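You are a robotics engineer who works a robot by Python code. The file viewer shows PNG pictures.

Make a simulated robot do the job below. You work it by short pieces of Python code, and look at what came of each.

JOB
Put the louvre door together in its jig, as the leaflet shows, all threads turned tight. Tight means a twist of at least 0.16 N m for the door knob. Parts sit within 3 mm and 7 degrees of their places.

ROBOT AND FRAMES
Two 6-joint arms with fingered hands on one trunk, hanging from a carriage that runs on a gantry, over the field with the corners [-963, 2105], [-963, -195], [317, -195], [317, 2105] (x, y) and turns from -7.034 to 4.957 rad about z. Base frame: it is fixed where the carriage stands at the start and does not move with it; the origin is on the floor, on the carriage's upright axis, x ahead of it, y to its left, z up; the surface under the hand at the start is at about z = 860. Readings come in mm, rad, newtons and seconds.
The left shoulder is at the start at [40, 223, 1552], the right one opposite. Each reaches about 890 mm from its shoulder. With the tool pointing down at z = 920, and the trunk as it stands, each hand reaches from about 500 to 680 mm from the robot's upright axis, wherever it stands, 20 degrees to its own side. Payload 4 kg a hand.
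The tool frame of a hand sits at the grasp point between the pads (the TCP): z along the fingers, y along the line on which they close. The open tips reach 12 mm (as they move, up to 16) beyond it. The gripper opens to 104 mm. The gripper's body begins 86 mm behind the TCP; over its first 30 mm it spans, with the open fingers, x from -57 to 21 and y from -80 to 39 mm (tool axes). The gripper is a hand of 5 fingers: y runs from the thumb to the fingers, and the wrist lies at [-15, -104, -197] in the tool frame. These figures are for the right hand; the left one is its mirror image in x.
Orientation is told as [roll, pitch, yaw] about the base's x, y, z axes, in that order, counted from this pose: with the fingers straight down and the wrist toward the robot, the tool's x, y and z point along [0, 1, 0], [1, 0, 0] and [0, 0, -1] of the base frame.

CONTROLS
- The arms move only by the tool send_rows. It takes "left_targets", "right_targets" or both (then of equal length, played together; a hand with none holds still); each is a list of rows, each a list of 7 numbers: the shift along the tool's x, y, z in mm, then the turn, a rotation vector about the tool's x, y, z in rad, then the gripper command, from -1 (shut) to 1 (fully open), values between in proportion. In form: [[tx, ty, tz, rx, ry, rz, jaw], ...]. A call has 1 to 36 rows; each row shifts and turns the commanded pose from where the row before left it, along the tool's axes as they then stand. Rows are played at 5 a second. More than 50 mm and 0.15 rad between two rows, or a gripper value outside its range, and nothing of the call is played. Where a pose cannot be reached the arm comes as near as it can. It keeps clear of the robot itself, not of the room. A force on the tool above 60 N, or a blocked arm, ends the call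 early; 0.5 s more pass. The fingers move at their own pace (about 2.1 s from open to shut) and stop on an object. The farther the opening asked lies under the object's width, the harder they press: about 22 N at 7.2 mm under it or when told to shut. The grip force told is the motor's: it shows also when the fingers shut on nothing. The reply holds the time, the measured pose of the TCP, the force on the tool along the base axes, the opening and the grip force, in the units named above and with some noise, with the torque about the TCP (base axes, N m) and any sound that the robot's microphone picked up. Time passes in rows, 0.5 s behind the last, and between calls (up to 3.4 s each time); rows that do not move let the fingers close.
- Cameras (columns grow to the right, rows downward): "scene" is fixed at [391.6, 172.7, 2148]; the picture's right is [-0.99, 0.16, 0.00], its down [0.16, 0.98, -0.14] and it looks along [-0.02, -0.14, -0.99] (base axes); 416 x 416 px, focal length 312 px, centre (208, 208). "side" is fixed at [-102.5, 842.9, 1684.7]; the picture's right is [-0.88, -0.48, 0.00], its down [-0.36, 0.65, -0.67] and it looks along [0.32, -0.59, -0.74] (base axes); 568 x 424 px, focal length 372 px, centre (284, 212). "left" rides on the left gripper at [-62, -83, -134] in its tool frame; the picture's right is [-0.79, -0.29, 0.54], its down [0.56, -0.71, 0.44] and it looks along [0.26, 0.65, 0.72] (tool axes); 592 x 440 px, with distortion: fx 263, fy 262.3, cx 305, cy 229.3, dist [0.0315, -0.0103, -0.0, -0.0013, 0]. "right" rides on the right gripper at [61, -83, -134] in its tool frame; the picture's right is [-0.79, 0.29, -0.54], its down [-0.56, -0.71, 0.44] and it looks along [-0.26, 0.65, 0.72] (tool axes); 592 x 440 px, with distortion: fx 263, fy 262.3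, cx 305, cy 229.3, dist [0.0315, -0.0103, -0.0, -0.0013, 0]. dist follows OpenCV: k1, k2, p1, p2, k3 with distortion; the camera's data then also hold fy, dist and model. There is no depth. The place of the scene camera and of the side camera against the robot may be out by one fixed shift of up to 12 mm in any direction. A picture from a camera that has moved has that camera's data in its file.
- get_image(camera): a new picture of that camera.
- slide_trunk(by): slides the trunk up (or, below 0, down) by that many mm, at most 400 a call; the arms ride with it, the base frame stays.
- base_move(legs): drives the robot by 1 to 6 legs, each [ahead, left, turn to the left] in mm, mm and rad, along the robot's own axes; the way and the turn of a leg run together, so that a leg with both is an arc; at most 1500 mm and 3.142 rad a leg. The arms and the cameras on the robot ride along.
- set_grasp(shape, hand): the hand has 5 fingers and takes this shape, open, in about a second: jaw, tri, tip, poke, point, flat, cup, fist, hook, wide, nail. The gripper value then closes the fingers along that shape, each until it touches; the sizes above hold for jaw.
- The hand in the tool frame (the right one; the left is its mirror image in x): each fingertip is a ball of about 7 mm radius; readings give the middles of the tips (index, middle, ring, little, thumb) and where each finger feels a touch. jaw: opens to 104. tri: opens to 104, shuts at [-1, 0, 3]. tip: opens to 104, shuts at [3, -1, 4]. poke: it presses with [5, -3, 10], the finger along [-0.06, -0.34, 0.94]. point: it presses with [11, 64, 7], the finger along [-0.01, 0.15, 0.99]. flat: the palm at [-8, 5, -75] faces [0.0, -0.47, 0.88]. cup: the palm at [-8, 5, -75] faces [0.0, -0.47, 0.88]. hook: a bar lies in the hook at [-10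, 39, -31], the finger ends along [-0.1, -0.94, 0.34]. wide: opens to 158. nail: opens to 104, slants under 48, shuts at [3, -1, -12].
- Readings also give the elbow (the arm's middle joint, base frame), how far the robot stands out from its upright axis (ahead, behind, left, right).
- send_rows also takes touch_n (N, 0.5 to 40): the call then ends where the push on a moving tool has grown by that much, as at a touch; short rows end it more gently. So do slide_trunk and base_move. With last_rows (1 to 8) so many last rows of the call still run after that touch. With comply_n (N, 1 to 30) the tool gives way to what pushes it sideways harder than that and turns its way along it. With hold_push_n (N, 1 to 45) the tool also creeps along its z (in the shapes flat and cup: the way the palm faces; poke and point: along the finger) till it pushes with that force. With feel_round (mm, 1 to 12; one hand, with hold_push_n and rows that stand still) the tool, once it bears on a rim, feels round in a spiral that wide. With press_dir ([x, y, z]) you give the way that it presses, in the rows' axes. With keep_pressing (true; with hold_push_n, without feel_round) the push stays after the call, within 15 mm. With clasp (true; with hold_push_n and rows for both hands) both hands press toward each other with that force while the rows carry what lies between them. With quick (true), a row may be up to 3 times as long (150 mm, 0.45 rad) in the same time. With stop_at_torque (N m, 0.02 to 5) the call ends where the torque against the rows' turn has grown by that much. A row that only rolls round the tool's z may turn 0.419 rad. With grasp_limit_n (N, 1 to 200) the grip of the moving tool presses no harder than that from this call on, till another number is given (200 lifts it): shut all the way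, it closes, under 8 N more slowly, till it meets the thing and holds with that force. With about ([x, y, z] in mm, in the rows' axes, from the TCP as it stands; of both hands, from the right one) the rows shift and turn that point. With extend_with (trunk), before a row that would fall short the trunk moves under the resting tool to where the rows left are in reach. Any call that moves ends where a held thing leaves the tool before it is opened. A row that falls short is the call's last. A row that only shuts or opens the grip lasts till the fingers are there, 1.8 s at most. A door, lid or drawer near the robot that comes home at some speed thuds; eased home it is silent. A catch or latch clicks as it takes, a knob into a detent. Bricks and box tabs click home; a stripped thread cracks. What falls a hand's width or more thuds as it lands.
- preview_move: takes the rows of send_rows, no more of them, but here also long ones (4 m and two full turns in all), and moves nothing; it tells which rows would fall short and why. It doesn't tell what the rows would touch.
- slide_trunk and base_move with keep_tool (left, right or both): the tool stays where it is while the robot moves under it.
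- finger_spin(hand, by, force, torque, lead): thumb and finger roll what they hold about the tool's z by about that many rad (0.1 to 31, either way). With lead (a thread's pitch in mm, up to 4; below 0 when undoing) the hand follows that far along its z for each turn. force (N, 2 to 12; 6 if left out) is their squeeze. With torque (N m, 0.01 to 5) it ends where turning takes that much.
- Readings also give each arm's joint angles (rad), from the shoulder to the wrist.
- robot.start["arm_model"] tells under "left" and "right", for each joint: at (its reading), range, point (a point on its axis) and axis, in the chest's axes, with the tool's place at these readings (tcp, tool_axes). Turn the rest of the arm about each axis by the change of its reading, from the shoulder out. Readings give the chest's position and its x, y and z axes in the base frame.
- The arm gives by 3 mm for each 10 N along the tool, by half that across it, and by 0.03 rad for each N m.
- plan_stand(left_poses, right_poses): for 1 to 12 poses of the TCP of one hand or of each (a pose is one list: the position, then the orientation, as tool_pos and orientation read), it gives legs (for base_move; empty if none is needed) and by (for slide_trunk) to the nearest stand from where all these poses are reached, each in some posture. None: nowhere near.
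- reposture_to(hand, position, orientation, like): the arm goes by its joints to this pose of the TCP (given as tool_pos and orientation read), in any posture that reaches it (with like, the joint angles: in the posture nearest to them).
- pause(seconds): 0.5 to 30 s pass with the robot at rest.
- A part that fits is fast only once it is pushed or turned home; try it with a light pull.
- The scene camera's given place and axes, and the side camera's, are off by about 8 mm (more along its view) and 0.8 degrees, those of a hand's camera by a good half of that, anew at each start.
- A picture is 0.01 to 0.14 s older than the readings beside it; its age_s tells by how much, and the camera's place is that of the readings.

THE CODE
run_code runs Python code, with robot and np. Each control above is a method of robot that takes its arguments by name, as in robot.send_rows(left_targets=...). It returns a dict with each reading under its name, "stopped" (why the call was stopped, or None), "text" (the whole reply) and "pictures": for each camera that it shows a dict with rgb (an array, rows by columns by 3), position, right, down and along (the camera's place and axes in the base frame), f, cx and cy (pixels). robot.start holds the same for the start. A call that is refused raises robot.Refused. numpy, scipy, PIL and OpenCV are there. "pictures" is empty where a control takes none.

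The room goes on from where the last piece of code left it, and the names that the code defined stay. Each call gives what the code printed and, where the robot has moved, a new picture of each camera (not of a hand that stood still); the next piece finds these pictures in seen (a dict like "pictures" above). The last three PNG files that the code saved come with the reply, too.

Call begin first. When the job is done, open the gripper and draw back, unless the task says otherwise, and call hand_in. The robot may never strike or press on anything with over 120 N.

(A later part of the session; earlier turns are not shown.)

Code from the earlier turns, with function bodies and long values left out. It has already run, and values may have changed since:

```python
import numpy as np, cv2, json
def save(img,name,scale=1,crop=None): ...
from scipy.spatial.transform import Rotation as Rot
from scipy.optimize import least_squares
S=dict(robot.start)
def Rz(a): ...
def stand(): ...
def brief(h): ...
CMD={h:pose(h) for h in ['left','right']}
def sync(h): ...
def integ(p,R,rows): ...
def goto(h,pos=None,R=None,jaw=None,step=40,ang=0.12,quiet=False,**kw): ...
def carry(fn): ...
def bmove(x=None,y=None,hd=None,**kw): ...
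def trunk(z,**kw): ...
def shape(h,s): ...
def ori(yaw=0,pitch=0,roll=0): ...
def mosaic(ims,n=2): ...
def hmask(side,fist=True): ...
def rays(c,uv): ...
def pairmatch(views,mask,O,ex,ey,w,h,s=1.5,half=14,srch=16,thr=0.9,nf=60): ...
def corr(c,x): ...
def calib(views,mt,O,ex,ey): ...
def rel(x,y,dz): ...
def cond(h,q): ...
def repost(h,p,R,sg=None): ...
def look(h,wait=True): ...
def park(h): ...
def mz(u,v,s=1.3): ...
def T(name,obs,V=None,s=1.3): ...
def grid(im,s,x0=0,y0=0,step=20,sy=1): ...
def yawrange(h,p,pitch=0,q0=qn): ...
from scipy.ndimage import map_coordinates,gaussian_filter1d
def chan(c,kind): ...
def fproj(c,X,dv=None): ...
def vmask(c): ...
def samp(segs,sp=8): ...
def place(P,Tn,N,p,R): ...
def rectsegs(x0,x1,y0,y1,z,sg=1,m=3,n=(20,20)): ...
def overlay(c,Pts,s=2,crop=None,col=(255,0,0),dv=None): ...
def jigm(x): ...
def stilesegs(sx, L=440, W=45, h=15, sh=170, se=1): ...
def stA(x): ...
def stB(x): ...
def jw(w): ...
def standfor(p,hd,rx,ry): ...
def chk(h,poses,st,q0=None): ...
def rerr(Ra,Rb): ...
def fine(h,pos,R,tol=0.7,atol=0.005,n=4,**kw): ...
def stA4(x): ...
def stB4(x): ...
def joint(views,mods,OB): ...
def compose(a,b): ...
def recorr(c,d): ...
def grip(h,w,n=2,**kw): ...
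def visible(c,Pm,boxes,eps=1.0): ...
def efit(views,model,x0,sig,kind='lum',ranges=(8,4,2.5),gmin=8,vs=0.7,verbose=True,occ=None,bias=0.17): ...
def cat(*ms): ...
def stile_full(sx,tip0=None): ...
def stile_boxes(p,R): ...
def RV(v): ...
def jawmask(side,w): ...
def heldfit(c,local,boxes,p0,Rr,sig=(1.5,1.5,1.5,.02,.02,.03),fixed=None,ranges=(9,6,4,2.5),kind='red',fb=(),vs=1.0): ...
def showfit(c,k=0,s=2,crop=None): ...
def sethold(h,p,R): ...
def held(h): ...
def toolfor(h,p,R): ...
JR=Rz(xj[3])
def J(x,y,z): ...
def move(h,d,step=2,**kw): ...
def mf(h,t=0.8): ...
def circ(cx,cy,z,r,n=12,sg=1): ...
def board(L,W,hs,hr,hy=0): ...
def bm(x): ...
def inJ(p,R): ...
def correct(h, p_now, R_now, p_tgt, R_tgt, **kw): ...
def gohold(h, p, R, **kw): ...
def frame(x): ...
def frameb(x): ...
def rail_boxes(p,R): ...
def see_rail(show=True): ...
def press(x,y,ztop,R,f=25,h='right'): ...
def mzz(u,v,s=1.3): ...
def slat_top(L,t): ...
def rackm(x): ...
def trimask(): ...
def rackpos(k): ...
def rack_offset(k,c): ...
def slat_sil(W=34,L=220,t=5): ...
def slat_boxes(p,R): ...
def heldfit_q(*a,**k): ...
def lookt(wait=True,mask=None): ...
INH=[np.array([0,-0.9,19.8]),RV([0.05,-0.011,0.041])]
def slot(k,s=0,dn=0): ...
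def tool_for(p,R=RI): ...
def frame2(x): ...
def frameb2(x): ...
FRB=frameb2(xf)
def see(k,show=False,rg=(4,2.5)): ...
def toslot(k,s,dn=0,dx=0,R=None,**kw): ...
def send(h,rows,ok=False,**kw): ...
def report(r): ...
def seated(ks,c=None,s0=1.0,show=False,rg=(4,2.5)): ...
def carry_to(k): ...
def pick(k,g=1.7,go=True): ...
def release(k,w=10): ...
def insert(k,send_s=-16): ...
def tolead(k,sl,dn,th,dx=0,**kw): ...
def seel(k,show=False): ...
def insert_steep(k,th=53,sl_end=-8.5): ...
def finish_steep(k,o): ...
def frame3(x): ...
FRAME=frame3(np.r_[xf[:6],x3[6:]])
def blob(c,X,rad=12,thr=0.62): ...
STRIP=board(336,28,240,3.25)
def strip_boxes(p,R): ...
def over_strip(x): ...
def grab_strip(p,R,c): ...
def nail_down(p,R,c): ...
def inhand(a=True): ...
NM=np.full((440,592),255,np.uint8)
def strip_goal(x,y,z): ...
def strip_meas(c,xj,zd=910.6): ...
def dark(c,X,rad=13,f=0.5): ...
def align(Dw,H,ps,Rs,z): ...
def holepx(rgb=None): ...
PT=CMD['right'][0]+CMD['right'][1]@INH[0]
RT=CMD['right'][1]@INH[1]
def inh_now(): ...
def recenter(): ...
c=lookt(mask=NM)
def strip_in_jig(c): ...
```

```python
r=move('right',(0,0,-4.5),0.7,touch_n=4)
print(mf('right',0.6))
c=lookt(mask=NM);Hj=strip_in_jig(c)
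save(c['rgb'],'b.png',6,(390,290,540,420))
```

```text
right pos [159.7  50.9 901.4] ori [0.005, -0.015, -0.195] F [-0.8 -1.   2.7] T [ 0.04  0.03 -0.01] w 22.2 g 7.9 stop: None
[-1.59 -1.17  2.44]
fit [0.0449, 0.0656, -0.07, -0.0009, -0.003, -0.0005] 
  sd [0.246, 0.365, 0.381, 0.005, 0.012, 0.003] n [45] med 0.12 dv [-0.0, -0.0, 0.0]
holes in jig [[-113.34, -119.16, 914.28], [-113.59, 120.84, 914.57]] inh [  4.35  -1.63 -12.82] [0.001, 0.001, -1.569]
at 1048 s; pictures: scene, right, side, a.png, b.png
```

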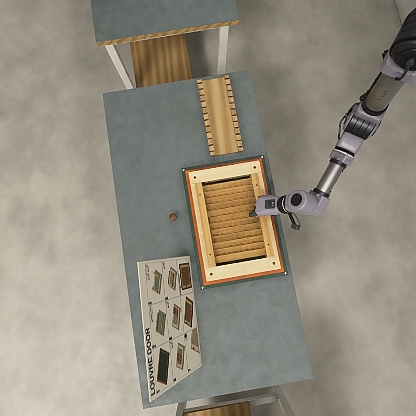

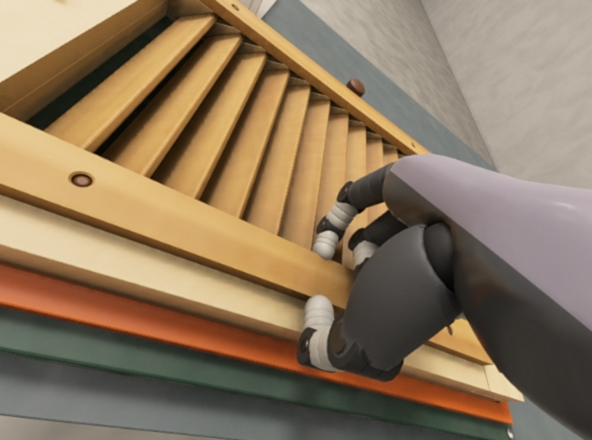

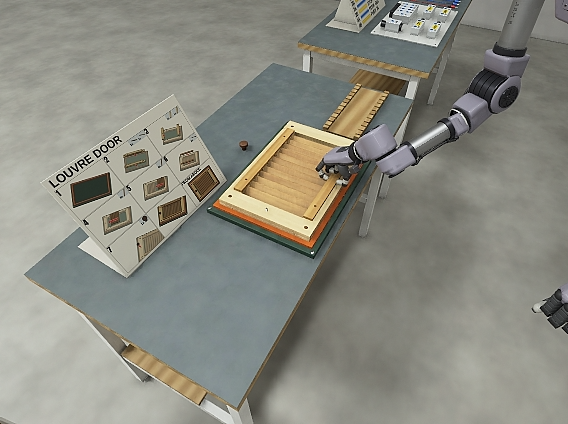

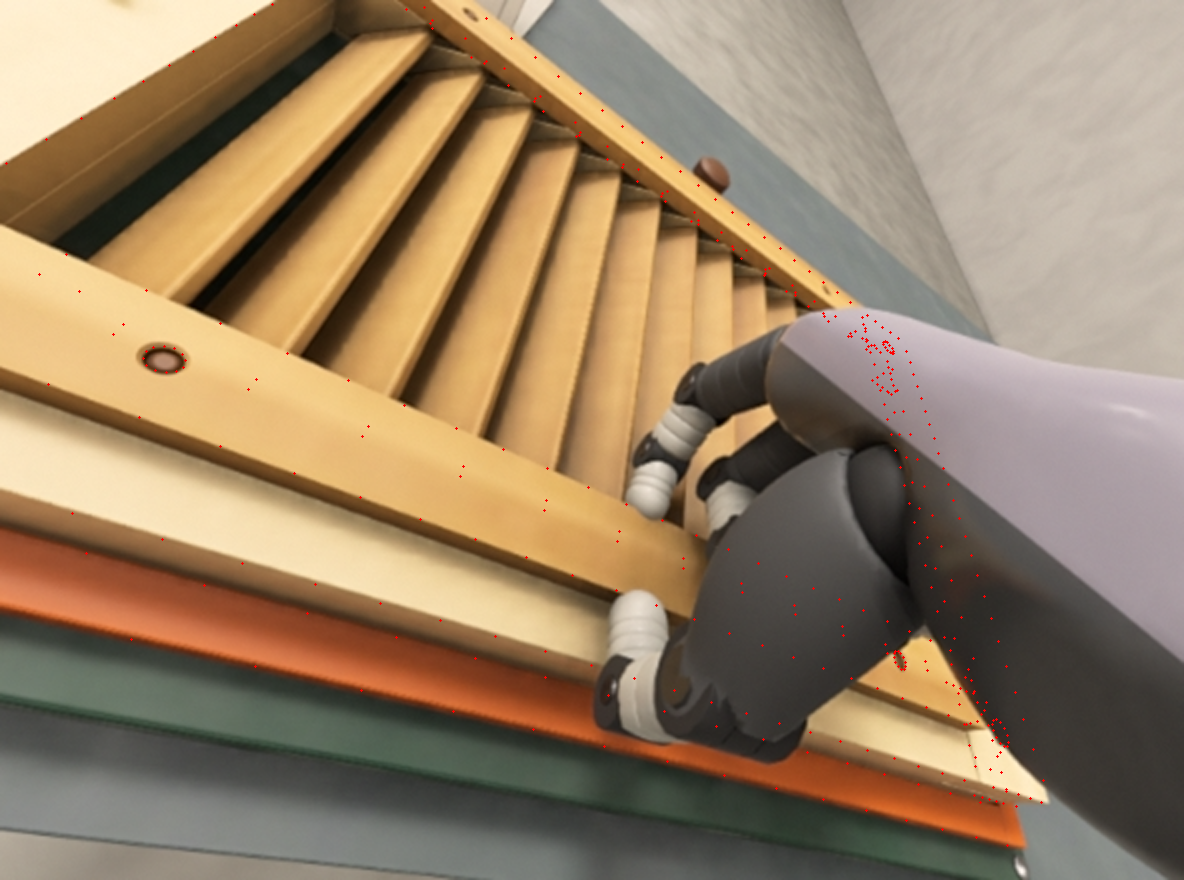

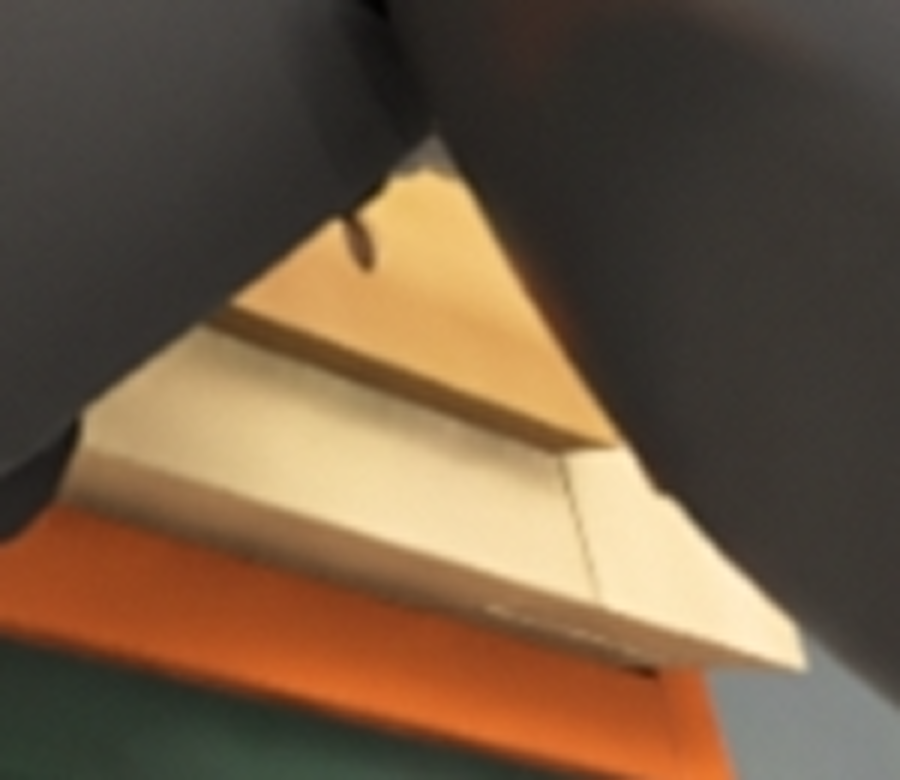

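```python
move('right',(0,0,0.6),1,quiet=True)
grip('right',36,3,grasp_limit_n=200)
move('right',(0,0,65),10,quiet=True)
shape('right','jaw');grip('right',0,3)
trunk(1545)
for x,y in [(-114.7,-120),(-114.7,120),(115.5,120),(115.5,-120)]:
    b=standfor(J(x,y,0),0.89,420,-300);st=stand()
    bmove(b[0],max(b[1],-190))
    c=lookt();CMD['right']=c['tool']
    press(x,y+2,915.7,ori(0,-0.02),f=22)
c=lookt();save(c['rgb'],'a.png',2)
```

```text
right pos [159.6  50.9 901.4] ori [0.006, -0.013, -0.195] F [ 0.1 -0.1  0.3] T [-0.02  0.   -0.02] w 37.2 g 0.0 stop: None
  tips [[7.9, 24.1, -11.6], [-9.6, -4.7, -47.0], [-26.0, -7.0, -55.8], [-42.3, -10.0, -62.6], [1.2, -27.7, -12.1]] []
right pos [158.9  50.  967.9] ori [0.006, -0.013, -0.195] F [-0.4  0.1 -1.3] T [ 0.01 -0.03 -0.03] w 0.0 g 22.2 stop: None
  tips [[6.2, 2.2, 4.4], [-10.0, 2.1, 2.8], [-26.2, 4.0, 0.6], [-44.2, 5.0, -11.9], [-0.4, -1.6, 1.7]] []
chest [-331.6, -85.1, 1543.1]
base [-339.3, -181.6, 0.881]
  >> touch
press -114.7 -118 z 927.5 F [ 1.07 -0.55  2.31]
base [-341.1, 34.2, 0.884]
  >> touch
press -114.7 122 z 927.8 F [-0.46  1.14  2.43]
base [-109.4, 37.3, 0.884]
  >> touch
press 115.5 122 z 927.3 F [0.48 0.61 2.53]
base [-115.3, -189.0, 0.885]
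  >> touch
press 115.5 -118 z 925.9 F [-0.92  0.08  2.75]
at 1093 s; pictures: scene, right, left, side, a.png
```

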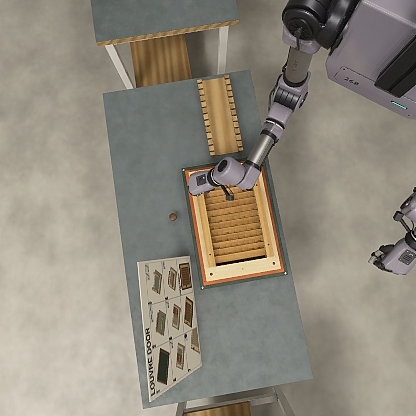

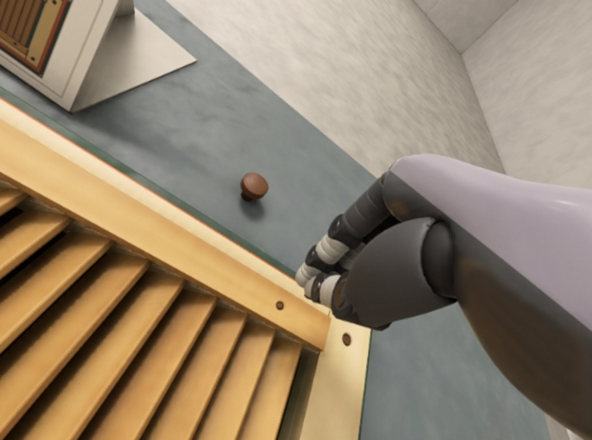

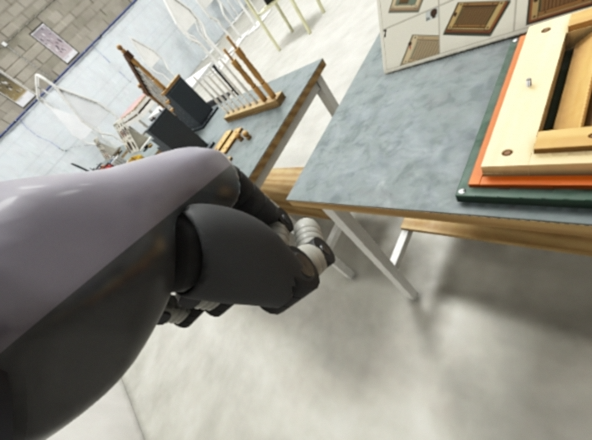

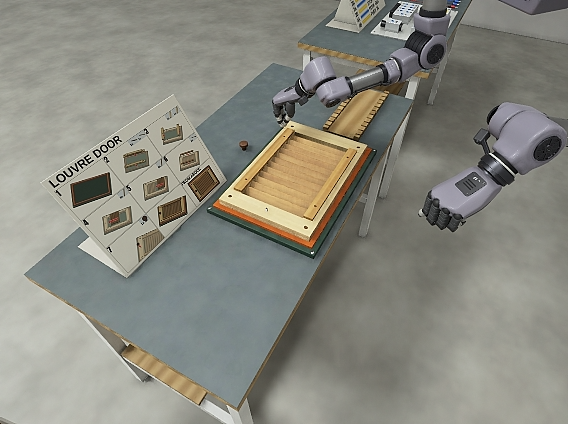

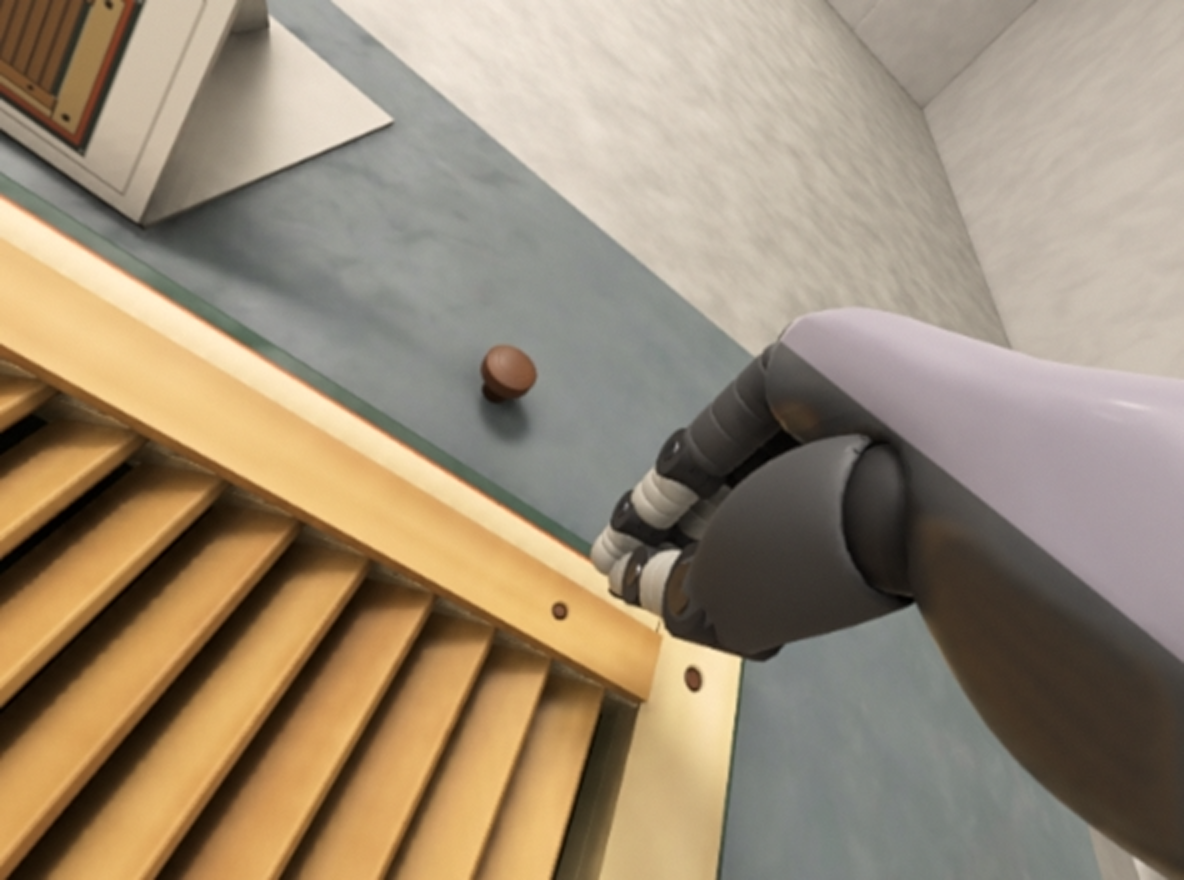

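```python
move('right',(0,0,25),20,quiet=True)
b=standfor((513,1,0),0.89,420,-300);bmove(b[0],b[1])
KV=[]
for yaw,dx,dy,z in [(0.0,-25,-50,945),(0.8,15,-55,935),(1.6,50,-25,925)]:
    goto('right',(513+dx,1+dy,max(z,CMD['right'][0][2]) if len(KV)==0 else z),ori(yaw),quiet=True)
    goto('right',(513+dx,1+dy,z),ori(yaw),quiet=True)
    KV.append(lookt())
ims=[]
for c in KV:
    u,v=fproj(c,np.array([[513,1.3,875.]]))[0];u=int(u);v=int(v);print(u,v)
    ims.append(cv2.resize(np.asarray(c['rgb'])[v-40:v+40,u-40:u+40],None,fx=6,fy=6,interpolation=cv2.INTER_CUBIC))
save(np.hstack(ims),'a.png',1)
```

```text
base [16.9, -142.2, 0.884]
231 255
237 249
236 246
at 1102 s; pictures: scene, right, left, side, a.png
```

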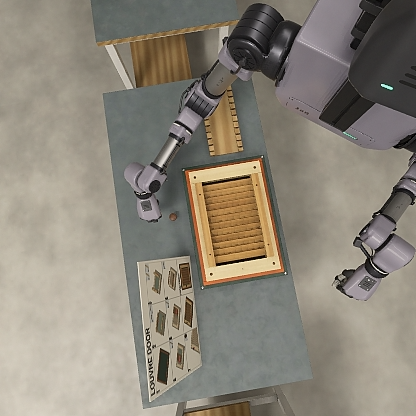

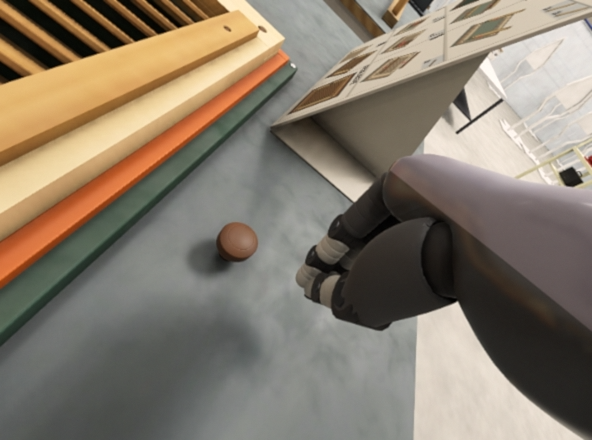

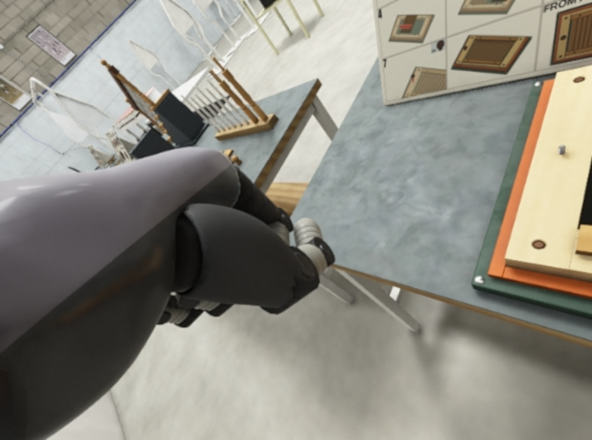

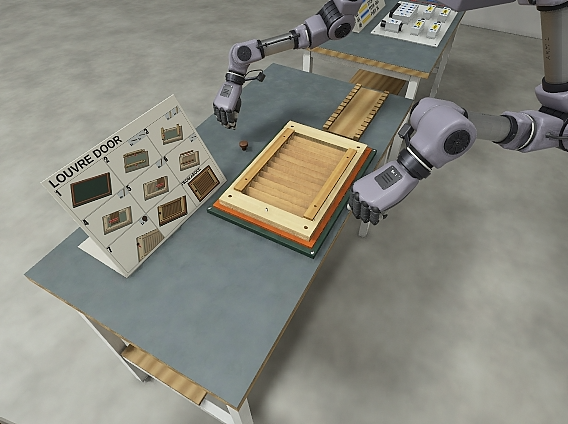

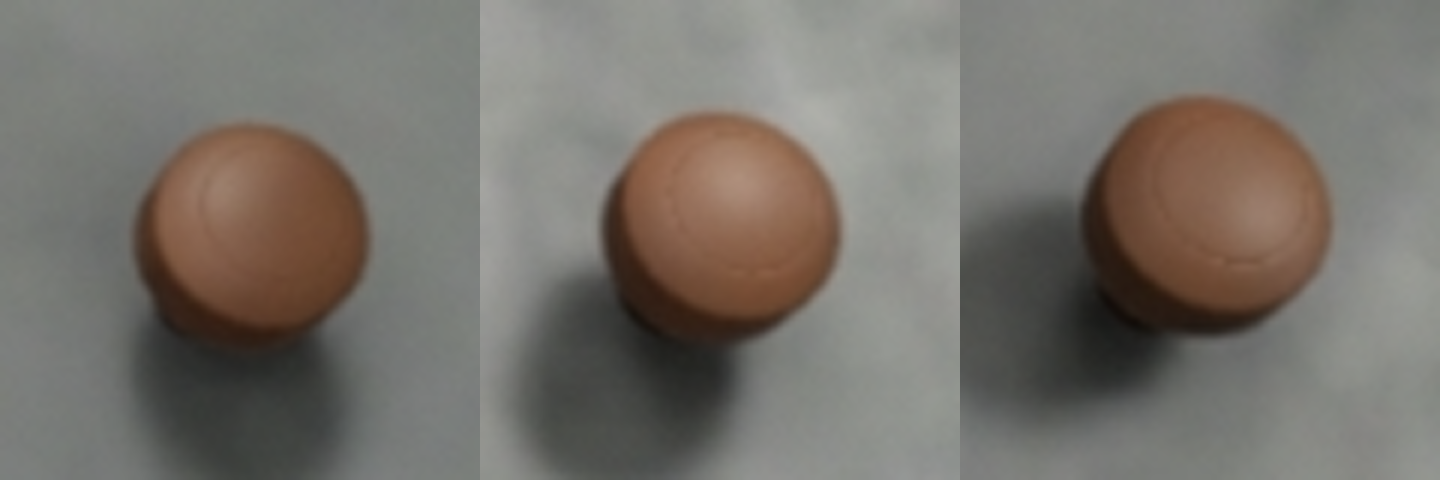

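```python
goto('right',(545,-170,905),ori(1.6),quiet=True);KV.append(lookt())
def kmask(c,X,rad=45,s=4):
    u,v=fproj(c,np.array(X)[None])[0];u0,v0=int(u)-rad,int(v)-rad
    a=cv2.resize(np.asarray(c['rgb'])[v0:v0+2*rad,u0:u0+2*rad],None,fx=s,fy=s,interpolation=cv2.INTER_CUBIC)
    return a,(u0,v0,s)
def khull(x,c,dv=None):
    cx,cy,R,z0,z1,dome,rs,zb=x;t=np.linspace(0,2*np.pi,72,endpoint=False);C=np.c_[np.cos(t),np.sin(t),0*t]
    rings=[(R,z0),(R,z1)]+[(R*f,z1+dome*(1-f*f)) for f in(.9,.75,.55,.3)]
    Ph=np.vstack([C*r+[cx,cy,z] for r,z in rings]);Ps=np.vstack([C*rs+[cx,cy,z] for z in(zb,z0)])
    return [cv2.convexHull(fproj(c,P,dv).astype(np.float32))[:,0] for P in(Ph,Ps)]
def kshow(views,x,name='a.png',dvs=None):
    ims=[]
    for k,c in enumerate(views):
        a,(u0,v0,s)=kmask(c,[x[0],x[1],x[3]],32,7);a=a.copy()
        for h in khull(x,c,None if dvs is None else dvs[k]):
            for q in ((h-[u0,v0]+0.5)*s-0.5)[::2]: cv2.circle(a,tuple(np.round(q).astype(int).tolist()),1,(0,255,0),-1)
        ims.append(a)
    save(np.hstack(ims),name,1)
def kpts(c,x):
    # outline points of the head by colour
    a,(u0,v0,s)=kmask(c,[x[0],x[1],x[3]]);a=a.astype(float);q=a[...,0]-a[...,2]
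    m=(q>14).astype(np.uint8);n,lab,st,ce=cv2.connectedComponentsWithStats(m);i=lab[len(m)//2-8,len(m)//2]
    ct=max(cv2.findContours((lab==i).astype(np.uint8),cv2.RETR_EXTERNAL,cv2.CHAIN_APPROX_NONE)[0],key=len)[::5,0]
    return (ct+0.5)/s-0.5+[u0,v0]
xk=np.array([513,1.3,16,873,883,3,8,858.5])
KP=[kpts(c,xk) for c in KV]
def kres(z):
    x=np.r_[z[:7],858.5];out=[]
    for k,(c,P) in enumerate(zip(KV,KP)):
        hs=khull(x,c,z[7+3*k:10+3*k])
        out+= [max(cv2.pointPolygonTest(h,(float(p[0]),float(p[1])),True) for h in hs)+0.7 for p in P]
    return np.r_[np.array(out)/0.5,z[7:]/0.6*3]
r=least_squares(kres,np.r_[xk[:7],np.zeros(12)],loss='soft_l1',diff_step=None,x_scale=1,jac=lambda z:np.array([(kres(z+0.1*e)-kres(z-0.1*e))/0.2 for e in np.eye(len(z))]).T,max_nfev=15)
xk=np.r_[r.x[:7],858.5];print(xk,r.x[7:]);kshow(KV,xk,dvs=r.x[7:].reshape(-1,3))
```

```text
[510.79   1.5   14.51 879.79 887.12   5.19   4.97 858.5 ] [-0.1  -0.21 -0.17  0.66  0.19  0.01  0.11 -0.04  0.17 -0.45 -0.02  0.51]
at 1104 s; pictures: scene, right, side, a.png
```

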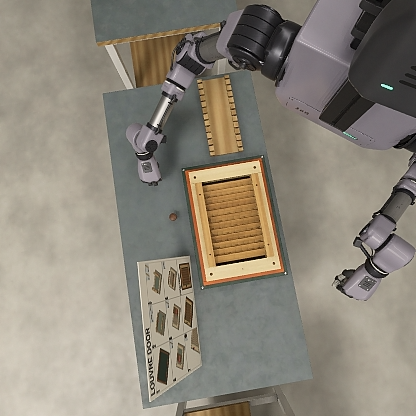

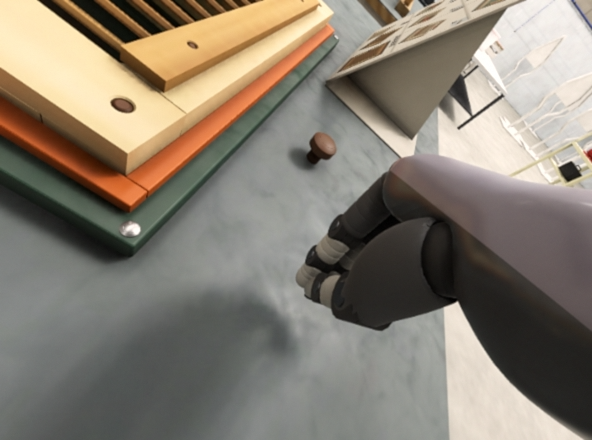

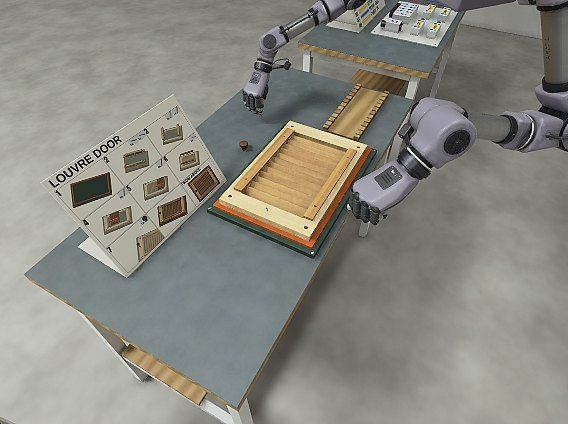

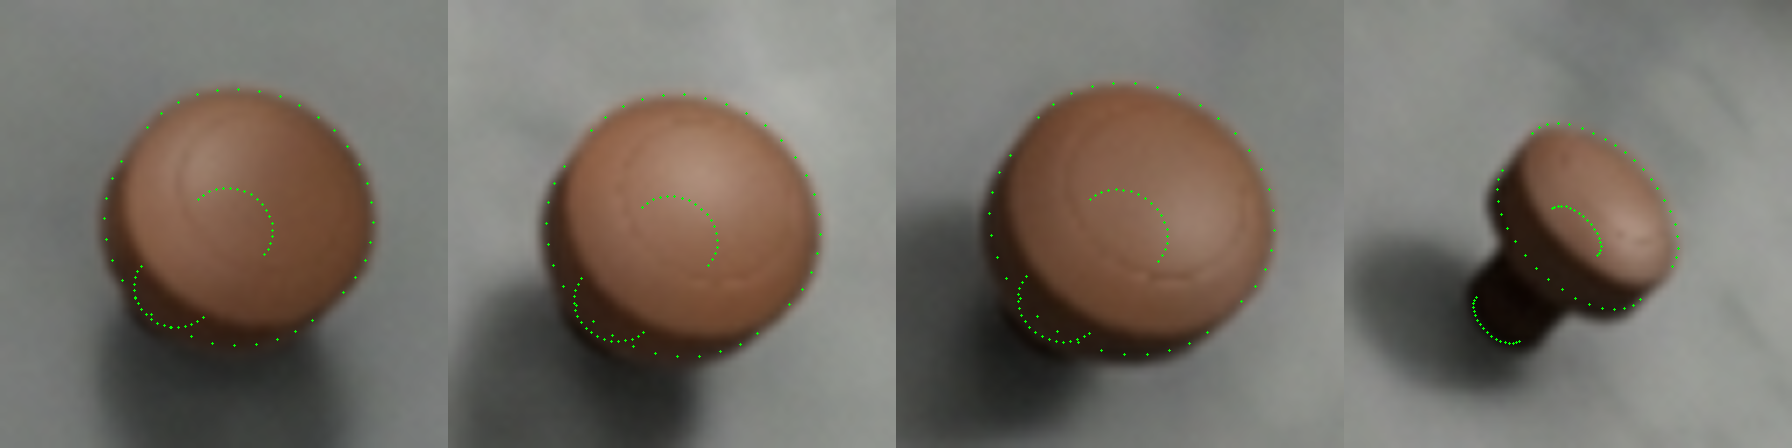

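```python
def kedge(c,x,mask=None,rg=3.,which=0):
    # sub-pixel outline of the head along the normals of the model's hull
    h=khull(x,c)[which].astype(float);h=np.r_[h,h[:1]];s=np.r_[0,np.cumsum(np.linalg.norm(np.diff(h,axis=0),axis=1))]
    t=np.arange(0,s[-1],2.);P=np.c_[np.interp(t,s,h[:,0]),np.interp(t,s,h[:,1])]
    T=np.roll(P,-1,0)-np.roll(P,1,0);N=np.c_[T[:,1],-T[:,0]];N/=np.linalg.norm(N,axis=1)[:,None];N*=np.sign(((P-P.mean(0))*N).sum(1))[:,None]
    ss=np.arange(-rg-1,rg+1.01,.25);G=P[:,None]+ss[None,:,None]*N[:,None];a=np.asarray(c['rgb']).astype(float)
    pr=map_coordinates(a[...,2],[G[...,1],G[...,0]],order=1,mode='nearest')
    g=gaussian_filter1d(pr,2.5,axis=1,order=1,mode='nearest')*4;j=g[:,4:-4].argmax(1)+4;b=g[np.arange(len(j)),j]
    ok=(b>7)&(j>4)&(j<len(ss)-5)
    if mask is not None: ok&=map_coordinates(mask,[G[...,1],G[...,0]],order=0).min(1)>0
    return (P+ss[j][:,None]*N)[ok]
def kfit(views,x,free,masks=None,vs=0.3,it=(4,2.5)):
    x=np.array(x,float);nv=len(views);z=np.r_[x[free],np.zeros(3*nv)];nf=len(free)
    for rg in it:
        x[free]=z[:nf];P=[kedge(c,x,None if masks is None else masks[k],rg) for k,c in enumerate(views)]
        def res(z):
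            y=x.copy();y[free]=z[:nf];o=[]
            for k,c in enumerate(views):
                h=khull(y,c,z[nf+3*k:nf+3*k+3])[0];o+=[cv2.pointPolygonTest(h,(float(p[0]),float(p[1])),True) for p in P[k]]
            o=np.array(o)/0.35
            return np.r_[np.sign(o)*np.sqrt(np.log1p(o*o)),z[nf:]/vs]
        z=least_squares(res,z,jac=lambda z:np.array([(res(z+0.03*e)-res(z-0.03*e))/0.06 for e in np.eye(len(z))]).T,max_nfev=15).x
    x[free]=z[:nf];kfit.dv=z[nf:].reshape(-1,3);return x
xk=kfit(KV,[510.8,1.5,15,877,886.5,4.5,7.5,860],[0,1,2,3,4,5],vs=0.6);print(xk,kfit.dv);kshow(KV,xk,'b.png',kfit.dv)
goto('right',(520,-60,935),ori(1.2),quiet=True)
shape('right','tri');grip('right',46,2)
trunk(1520)
Rg=ori(1.2,0)
goto('right',np.r_[xk[:2],935]-Rg@[-1.45,0.55,0],Rg,quiet=True)
c=lookt();CMD['right']=c['tool']
goto('right',np.r_[xk[:2],912]-Rg@[-1.45,0.55,0],Rg,step=6,quiet=True)
c=lookt();save(c['rgb'],'a.png',2);kshow([c],xk,'c.png')
```

```text
[511.09   1.57  14.83 877.15 885.81   6.94   7.5  860.  ] [[-0.3   0.07 -0.39]
 [ 0.33 -0.03  0.36]
 [ 0.31 -0.1  -0.07]
 [-0.35  0.07  0.1 ]]
right pos [519.2 -57.6 934.3] ori [-0.001, -0.001, 1.202] F [ 0.5 -0.7  0.2] T [-0.01 -0.05  0.03] w 44.4 g 0.1 stop: None
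  tips [[7.6, 30.5, 4.2], [-9.4, 30.1, 4.4], [-25.7, -6.9, -55.1], [-41.9, -10.7, -61.7], [-0.2, -30.0, 2.5]] []
chest [17.0, -139.1, 1520.7]
at 1112 s; pictures: scene, right, left, side, b.png, a.png, c.png
```

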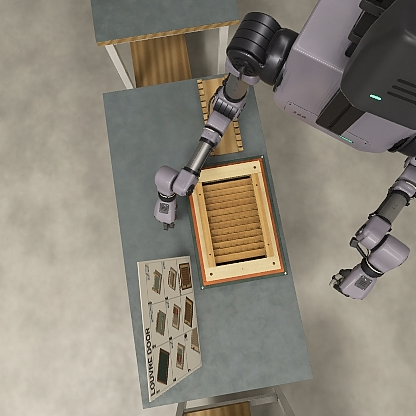

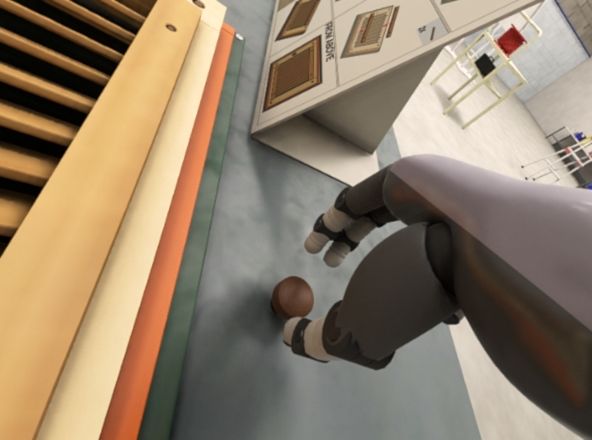

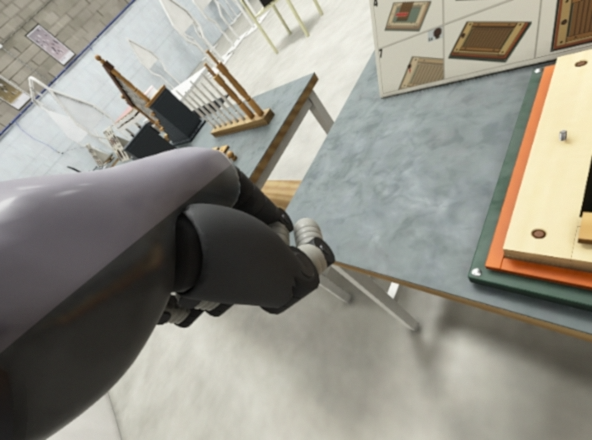

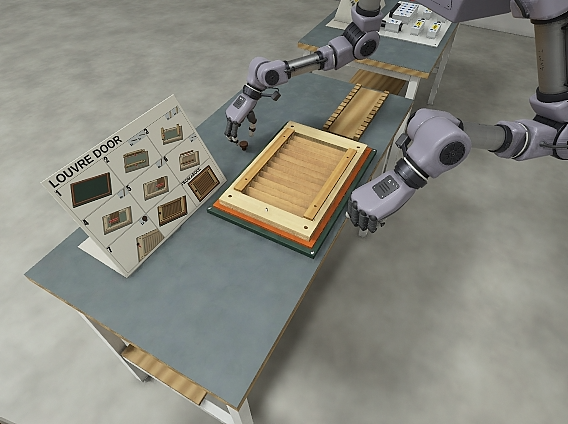

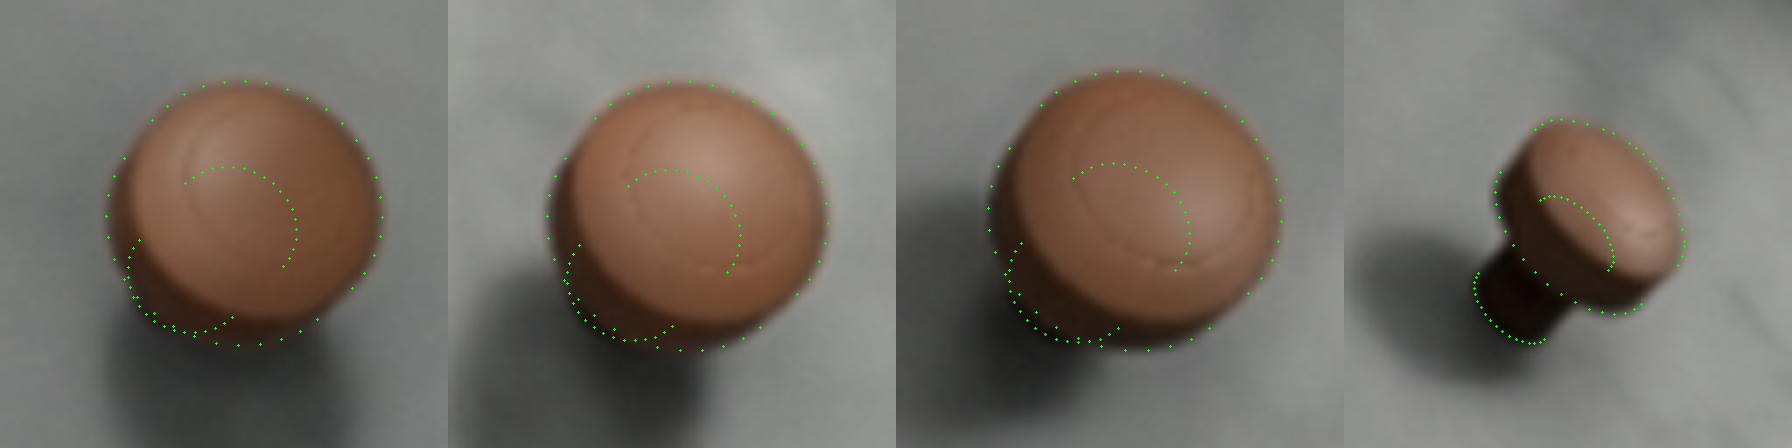

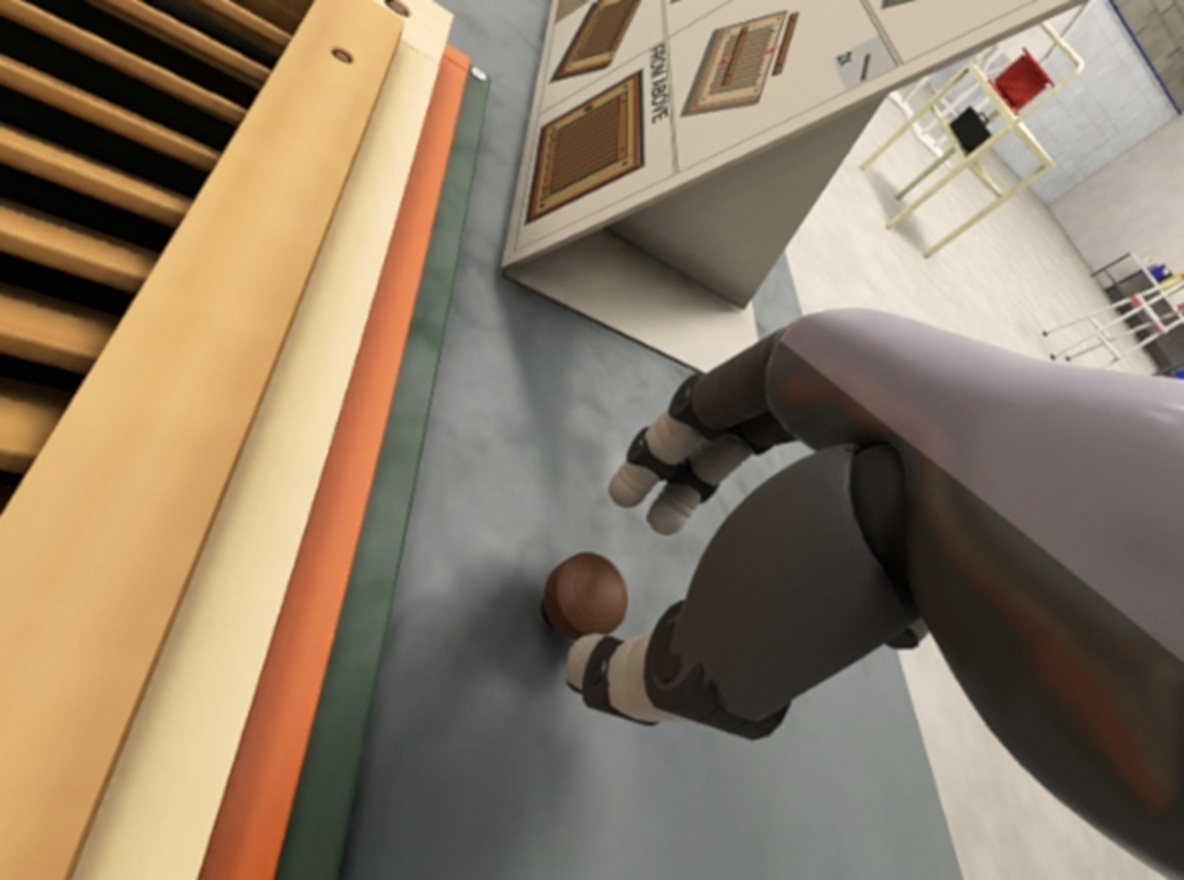

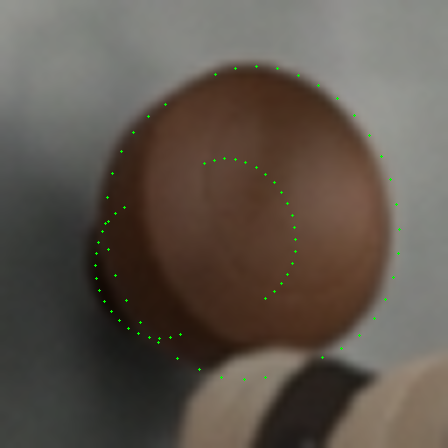

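```python
xk[2]=15;xk[5]=5.5
m=np.full((440,592),255,np.uint8);m[314:,283:]=0
y=kfit([c],xk,[0,1],[m],vs=0.01);print(y[:2],c['tool'][0])
CMD['right']=c['tool']
goto('right',np.r_[y[:2],885]-Rg@[-1.45,0.55,0],Rg,step=4,touch_n=5)
grip('right',38,2)
c0=lookt()
grip('right',23,3)
c1=lookt()
move('right',(0,0,20),5)
c=lookt();print(S['right_mean force'],S['right_touch'] if 'right_touch' in S else '')
save(np.hstack([np.asarray(k['rgb'])[210:360,240:390] for k in(c0,c1,c)]),'a.png',4)
```

```text
[510.08   1.39] [508.38   2.9  911.24]
right pos [509.7   1.4 884.6] ori [0.004, 0.006, 1.196] F [-0.1  0.4  0.2] T [ 0.02 -0.02  0.01] w 45.4 g 0.1 stop: None
right pos [509.7   1.7 884.7] ori [0.004, 0.005, 1.195] F [-0.1  0.4  0.1] T [ 0.01 -0.01  0.02] w 37.6 g 0.1 stop: None
  tips [[7.6, 24.5, 3.9], [-10.4, 25.4, 3.8], [-25.7, -6.9, -55.1], [-41.9, -10.7, -61.7], [-0.3, -26.0, 3.4]] []
right pos [509.7   1.7 884.8] ori [0.004, 0.005, 1.195] F [0.3 0.3 0.4] T [-0.02  0.01 -0.01] w 23.6 g 6.4 stop: None
  tips [[7.4, 19.9, 4.0], [-10.7, 18.7, 4.3], [-25.7, -7.0, -61.1], [-42.8, -10.6, -65.9], [0.7, -19.1, 3.0]] [('right_touch', [[5.4, 14.8, 4.1], [-8.0, 15.2, 4.2], None, None, [-0.9, -13.5, 2.7]])]
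right pos [510.    0.1 905.1] ori [0.004, 0.005, 1.195] F [ 0.1  0.1 -0.3] T [ 0.   -0.01  0.01] w 23.5 g 2.8 stop: None
[-0.04, 0.0, -0.1] [[5.3, 15.1, 2.8], [-8.3, 13.9, 3.6], None, None, [-0.8, -14.1, 3.3]]
at 1119 s; pictures: scene, right, side, a.png
```

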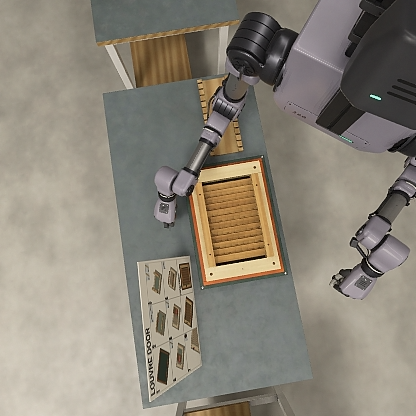

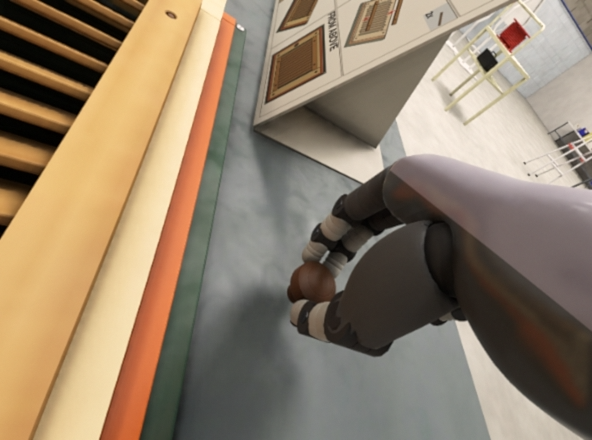

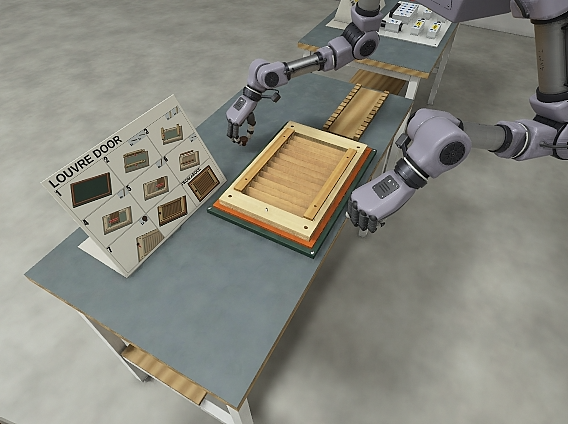

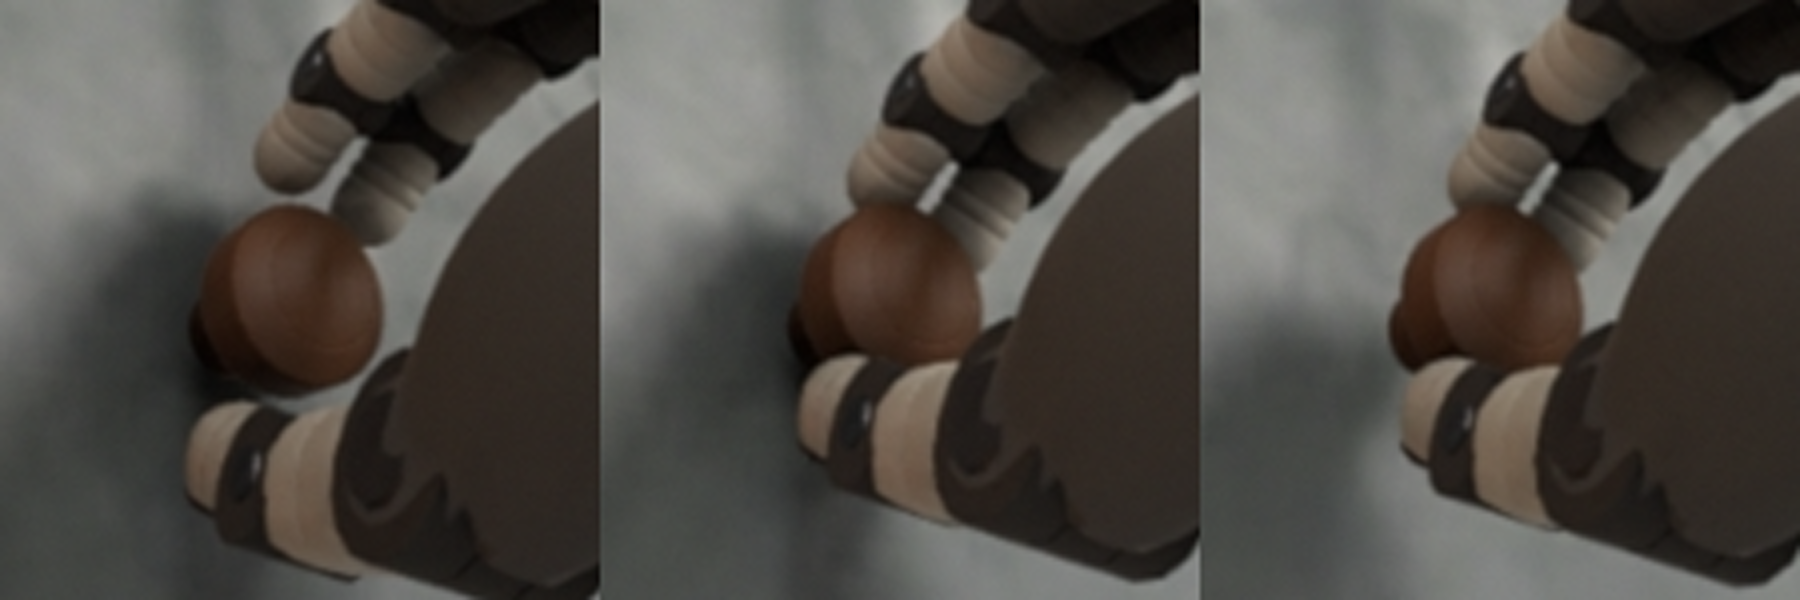

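```python
r=grip('right',19,3)
c=lookt();print(S['right_grasp_force'],S['right_width'])
def knob_inhand(c,x0,tilt=False):
    pt,Rt=c['tool']
    m=np.full((440,592),255,np.uint8)
    for poly in [[(280,297),(345,297),(345,285),(400,285),(400,400),(280,400)],[(298,240),(298,264),(325,264),(337,282),(360,282),(360,240)]]: cv2.fillPoly(m,[np.array(poly,np.int32)],0)
    p=pt+Rt@x0;x=np.array([p[0],p[1],15,p[2]-4.5,p[2]+4.5,5.5,7.5,p[2]-21.5])
    y=kfit([c],x,[0,1],[m],vs=0.01)
    return Rt.T@(np.r_[y[:2],p[2]]-pt),y
pt,Rt=c0['tool'];y0=kfit([c0],xk,[0,1],None,vs=0.01);print('before closing',Rt.T@(np.r_[y0[:2],881.5]-pt))
KH=Rt.T@(np.r_[y0[:2],881.5]-pt)
KH,y=knob_inhand(c,KH);print(KH)
kshow([c0],y0,'b.png');kshow([c],y,'a.png')
```

```text
right pos [510.1   0.3 905.1] ori [0.004, 0.005, 1.195] F [-0.3 -0.1 -0.4] T [ 0.   -0.02  0.03] w 22.2 g 11.6 stop: None
  tips [[7.4, 18.7, 4.1], [-9.9, 19.0, 4.4], [-27.0, -4.1, -65.6], [-43.7, -6.7, -70.3], [-0.5, -18.3, 2.6]] [('right_touch', [[5.3, 15.0, 3.5], [-7.5, 14.7, 3.6], None, None, [-1.0, -13.5, 2.6]])]
13.9 23.3
before closing [-0.7   1.03  3.25]
[-1.2   0.01  3.25]
at 1121 s; pictures: scene, side, b.png, a.png
```

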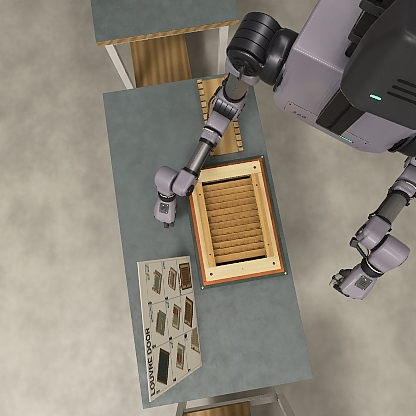

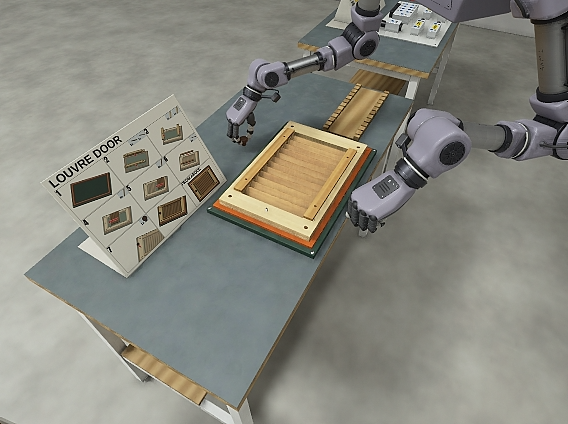

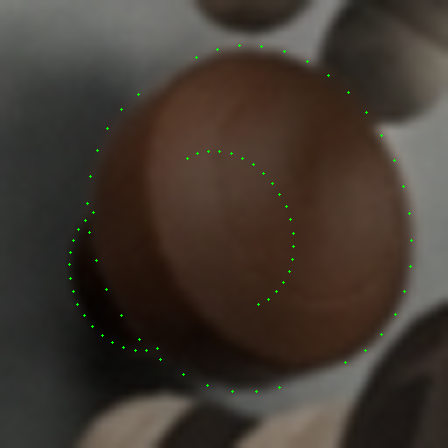

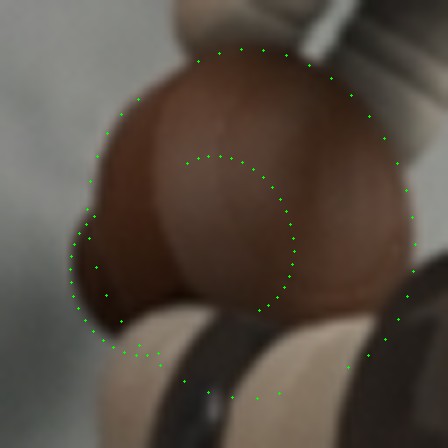

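```python
move('right',(0,0,50),15,quiet=True);trunk(1560)
b=standfor((271.6,250,0),0.89,420,-300);bmove(b[0],b[1]);sync('right');brief('right')
sp=np.array([271.6,250.,917.7])
TV=[]
for yaw in [0.2,1.4,2.6]:
    Rg=ori(yaw);goto('right',sp+[0,0,42]-Rg@[22,5,0],Rg,quiet=True);TV.append(lookt())
ims=[]
for c in TV:
    u,v=fproj(c,sp[None]-[0,0,5])[0];u=int(u);v=int(v);print(u,v,fproj(c,np.array([sp,sp-[0,0,12]])))
    ims.append(cv2.resize(np.asarray(c['rgb'])[v-25:v+25,u-25:u+25],None,fx=10,fy=10,interpolation=cv2.INTER_CUBIC))
save(np.hstack(ims),'a.png',1);print(S['right_joint angles'],S.get("right joints allow a turn about the tool's z of"))
```

```text
chest [15.9, -138.1, 1558.5]
base [-234.3, 117.9, 0.887]
right pos [257.6 259.  994.3] ori [0.005, 0.007, 1.195] F [ 0.  -0.2  0.1] T [-0.02 -0.01  0.01] w 23.1 g 13.2 stop: None
259 280 [[261.88 278.31]
 [255.41 283.03]]
259 281 [[262.05 279.26]
 [255.47 283.87]]
256 283 [[259.47 281.67]
 [252.96 286.25]]
[0.354, 0.274, 0.0, 1.087, 0.881, -1.642, -1.859] [4.712, -1.222]
at 1135 s; pictures: scene, right, left, side, a.png
```

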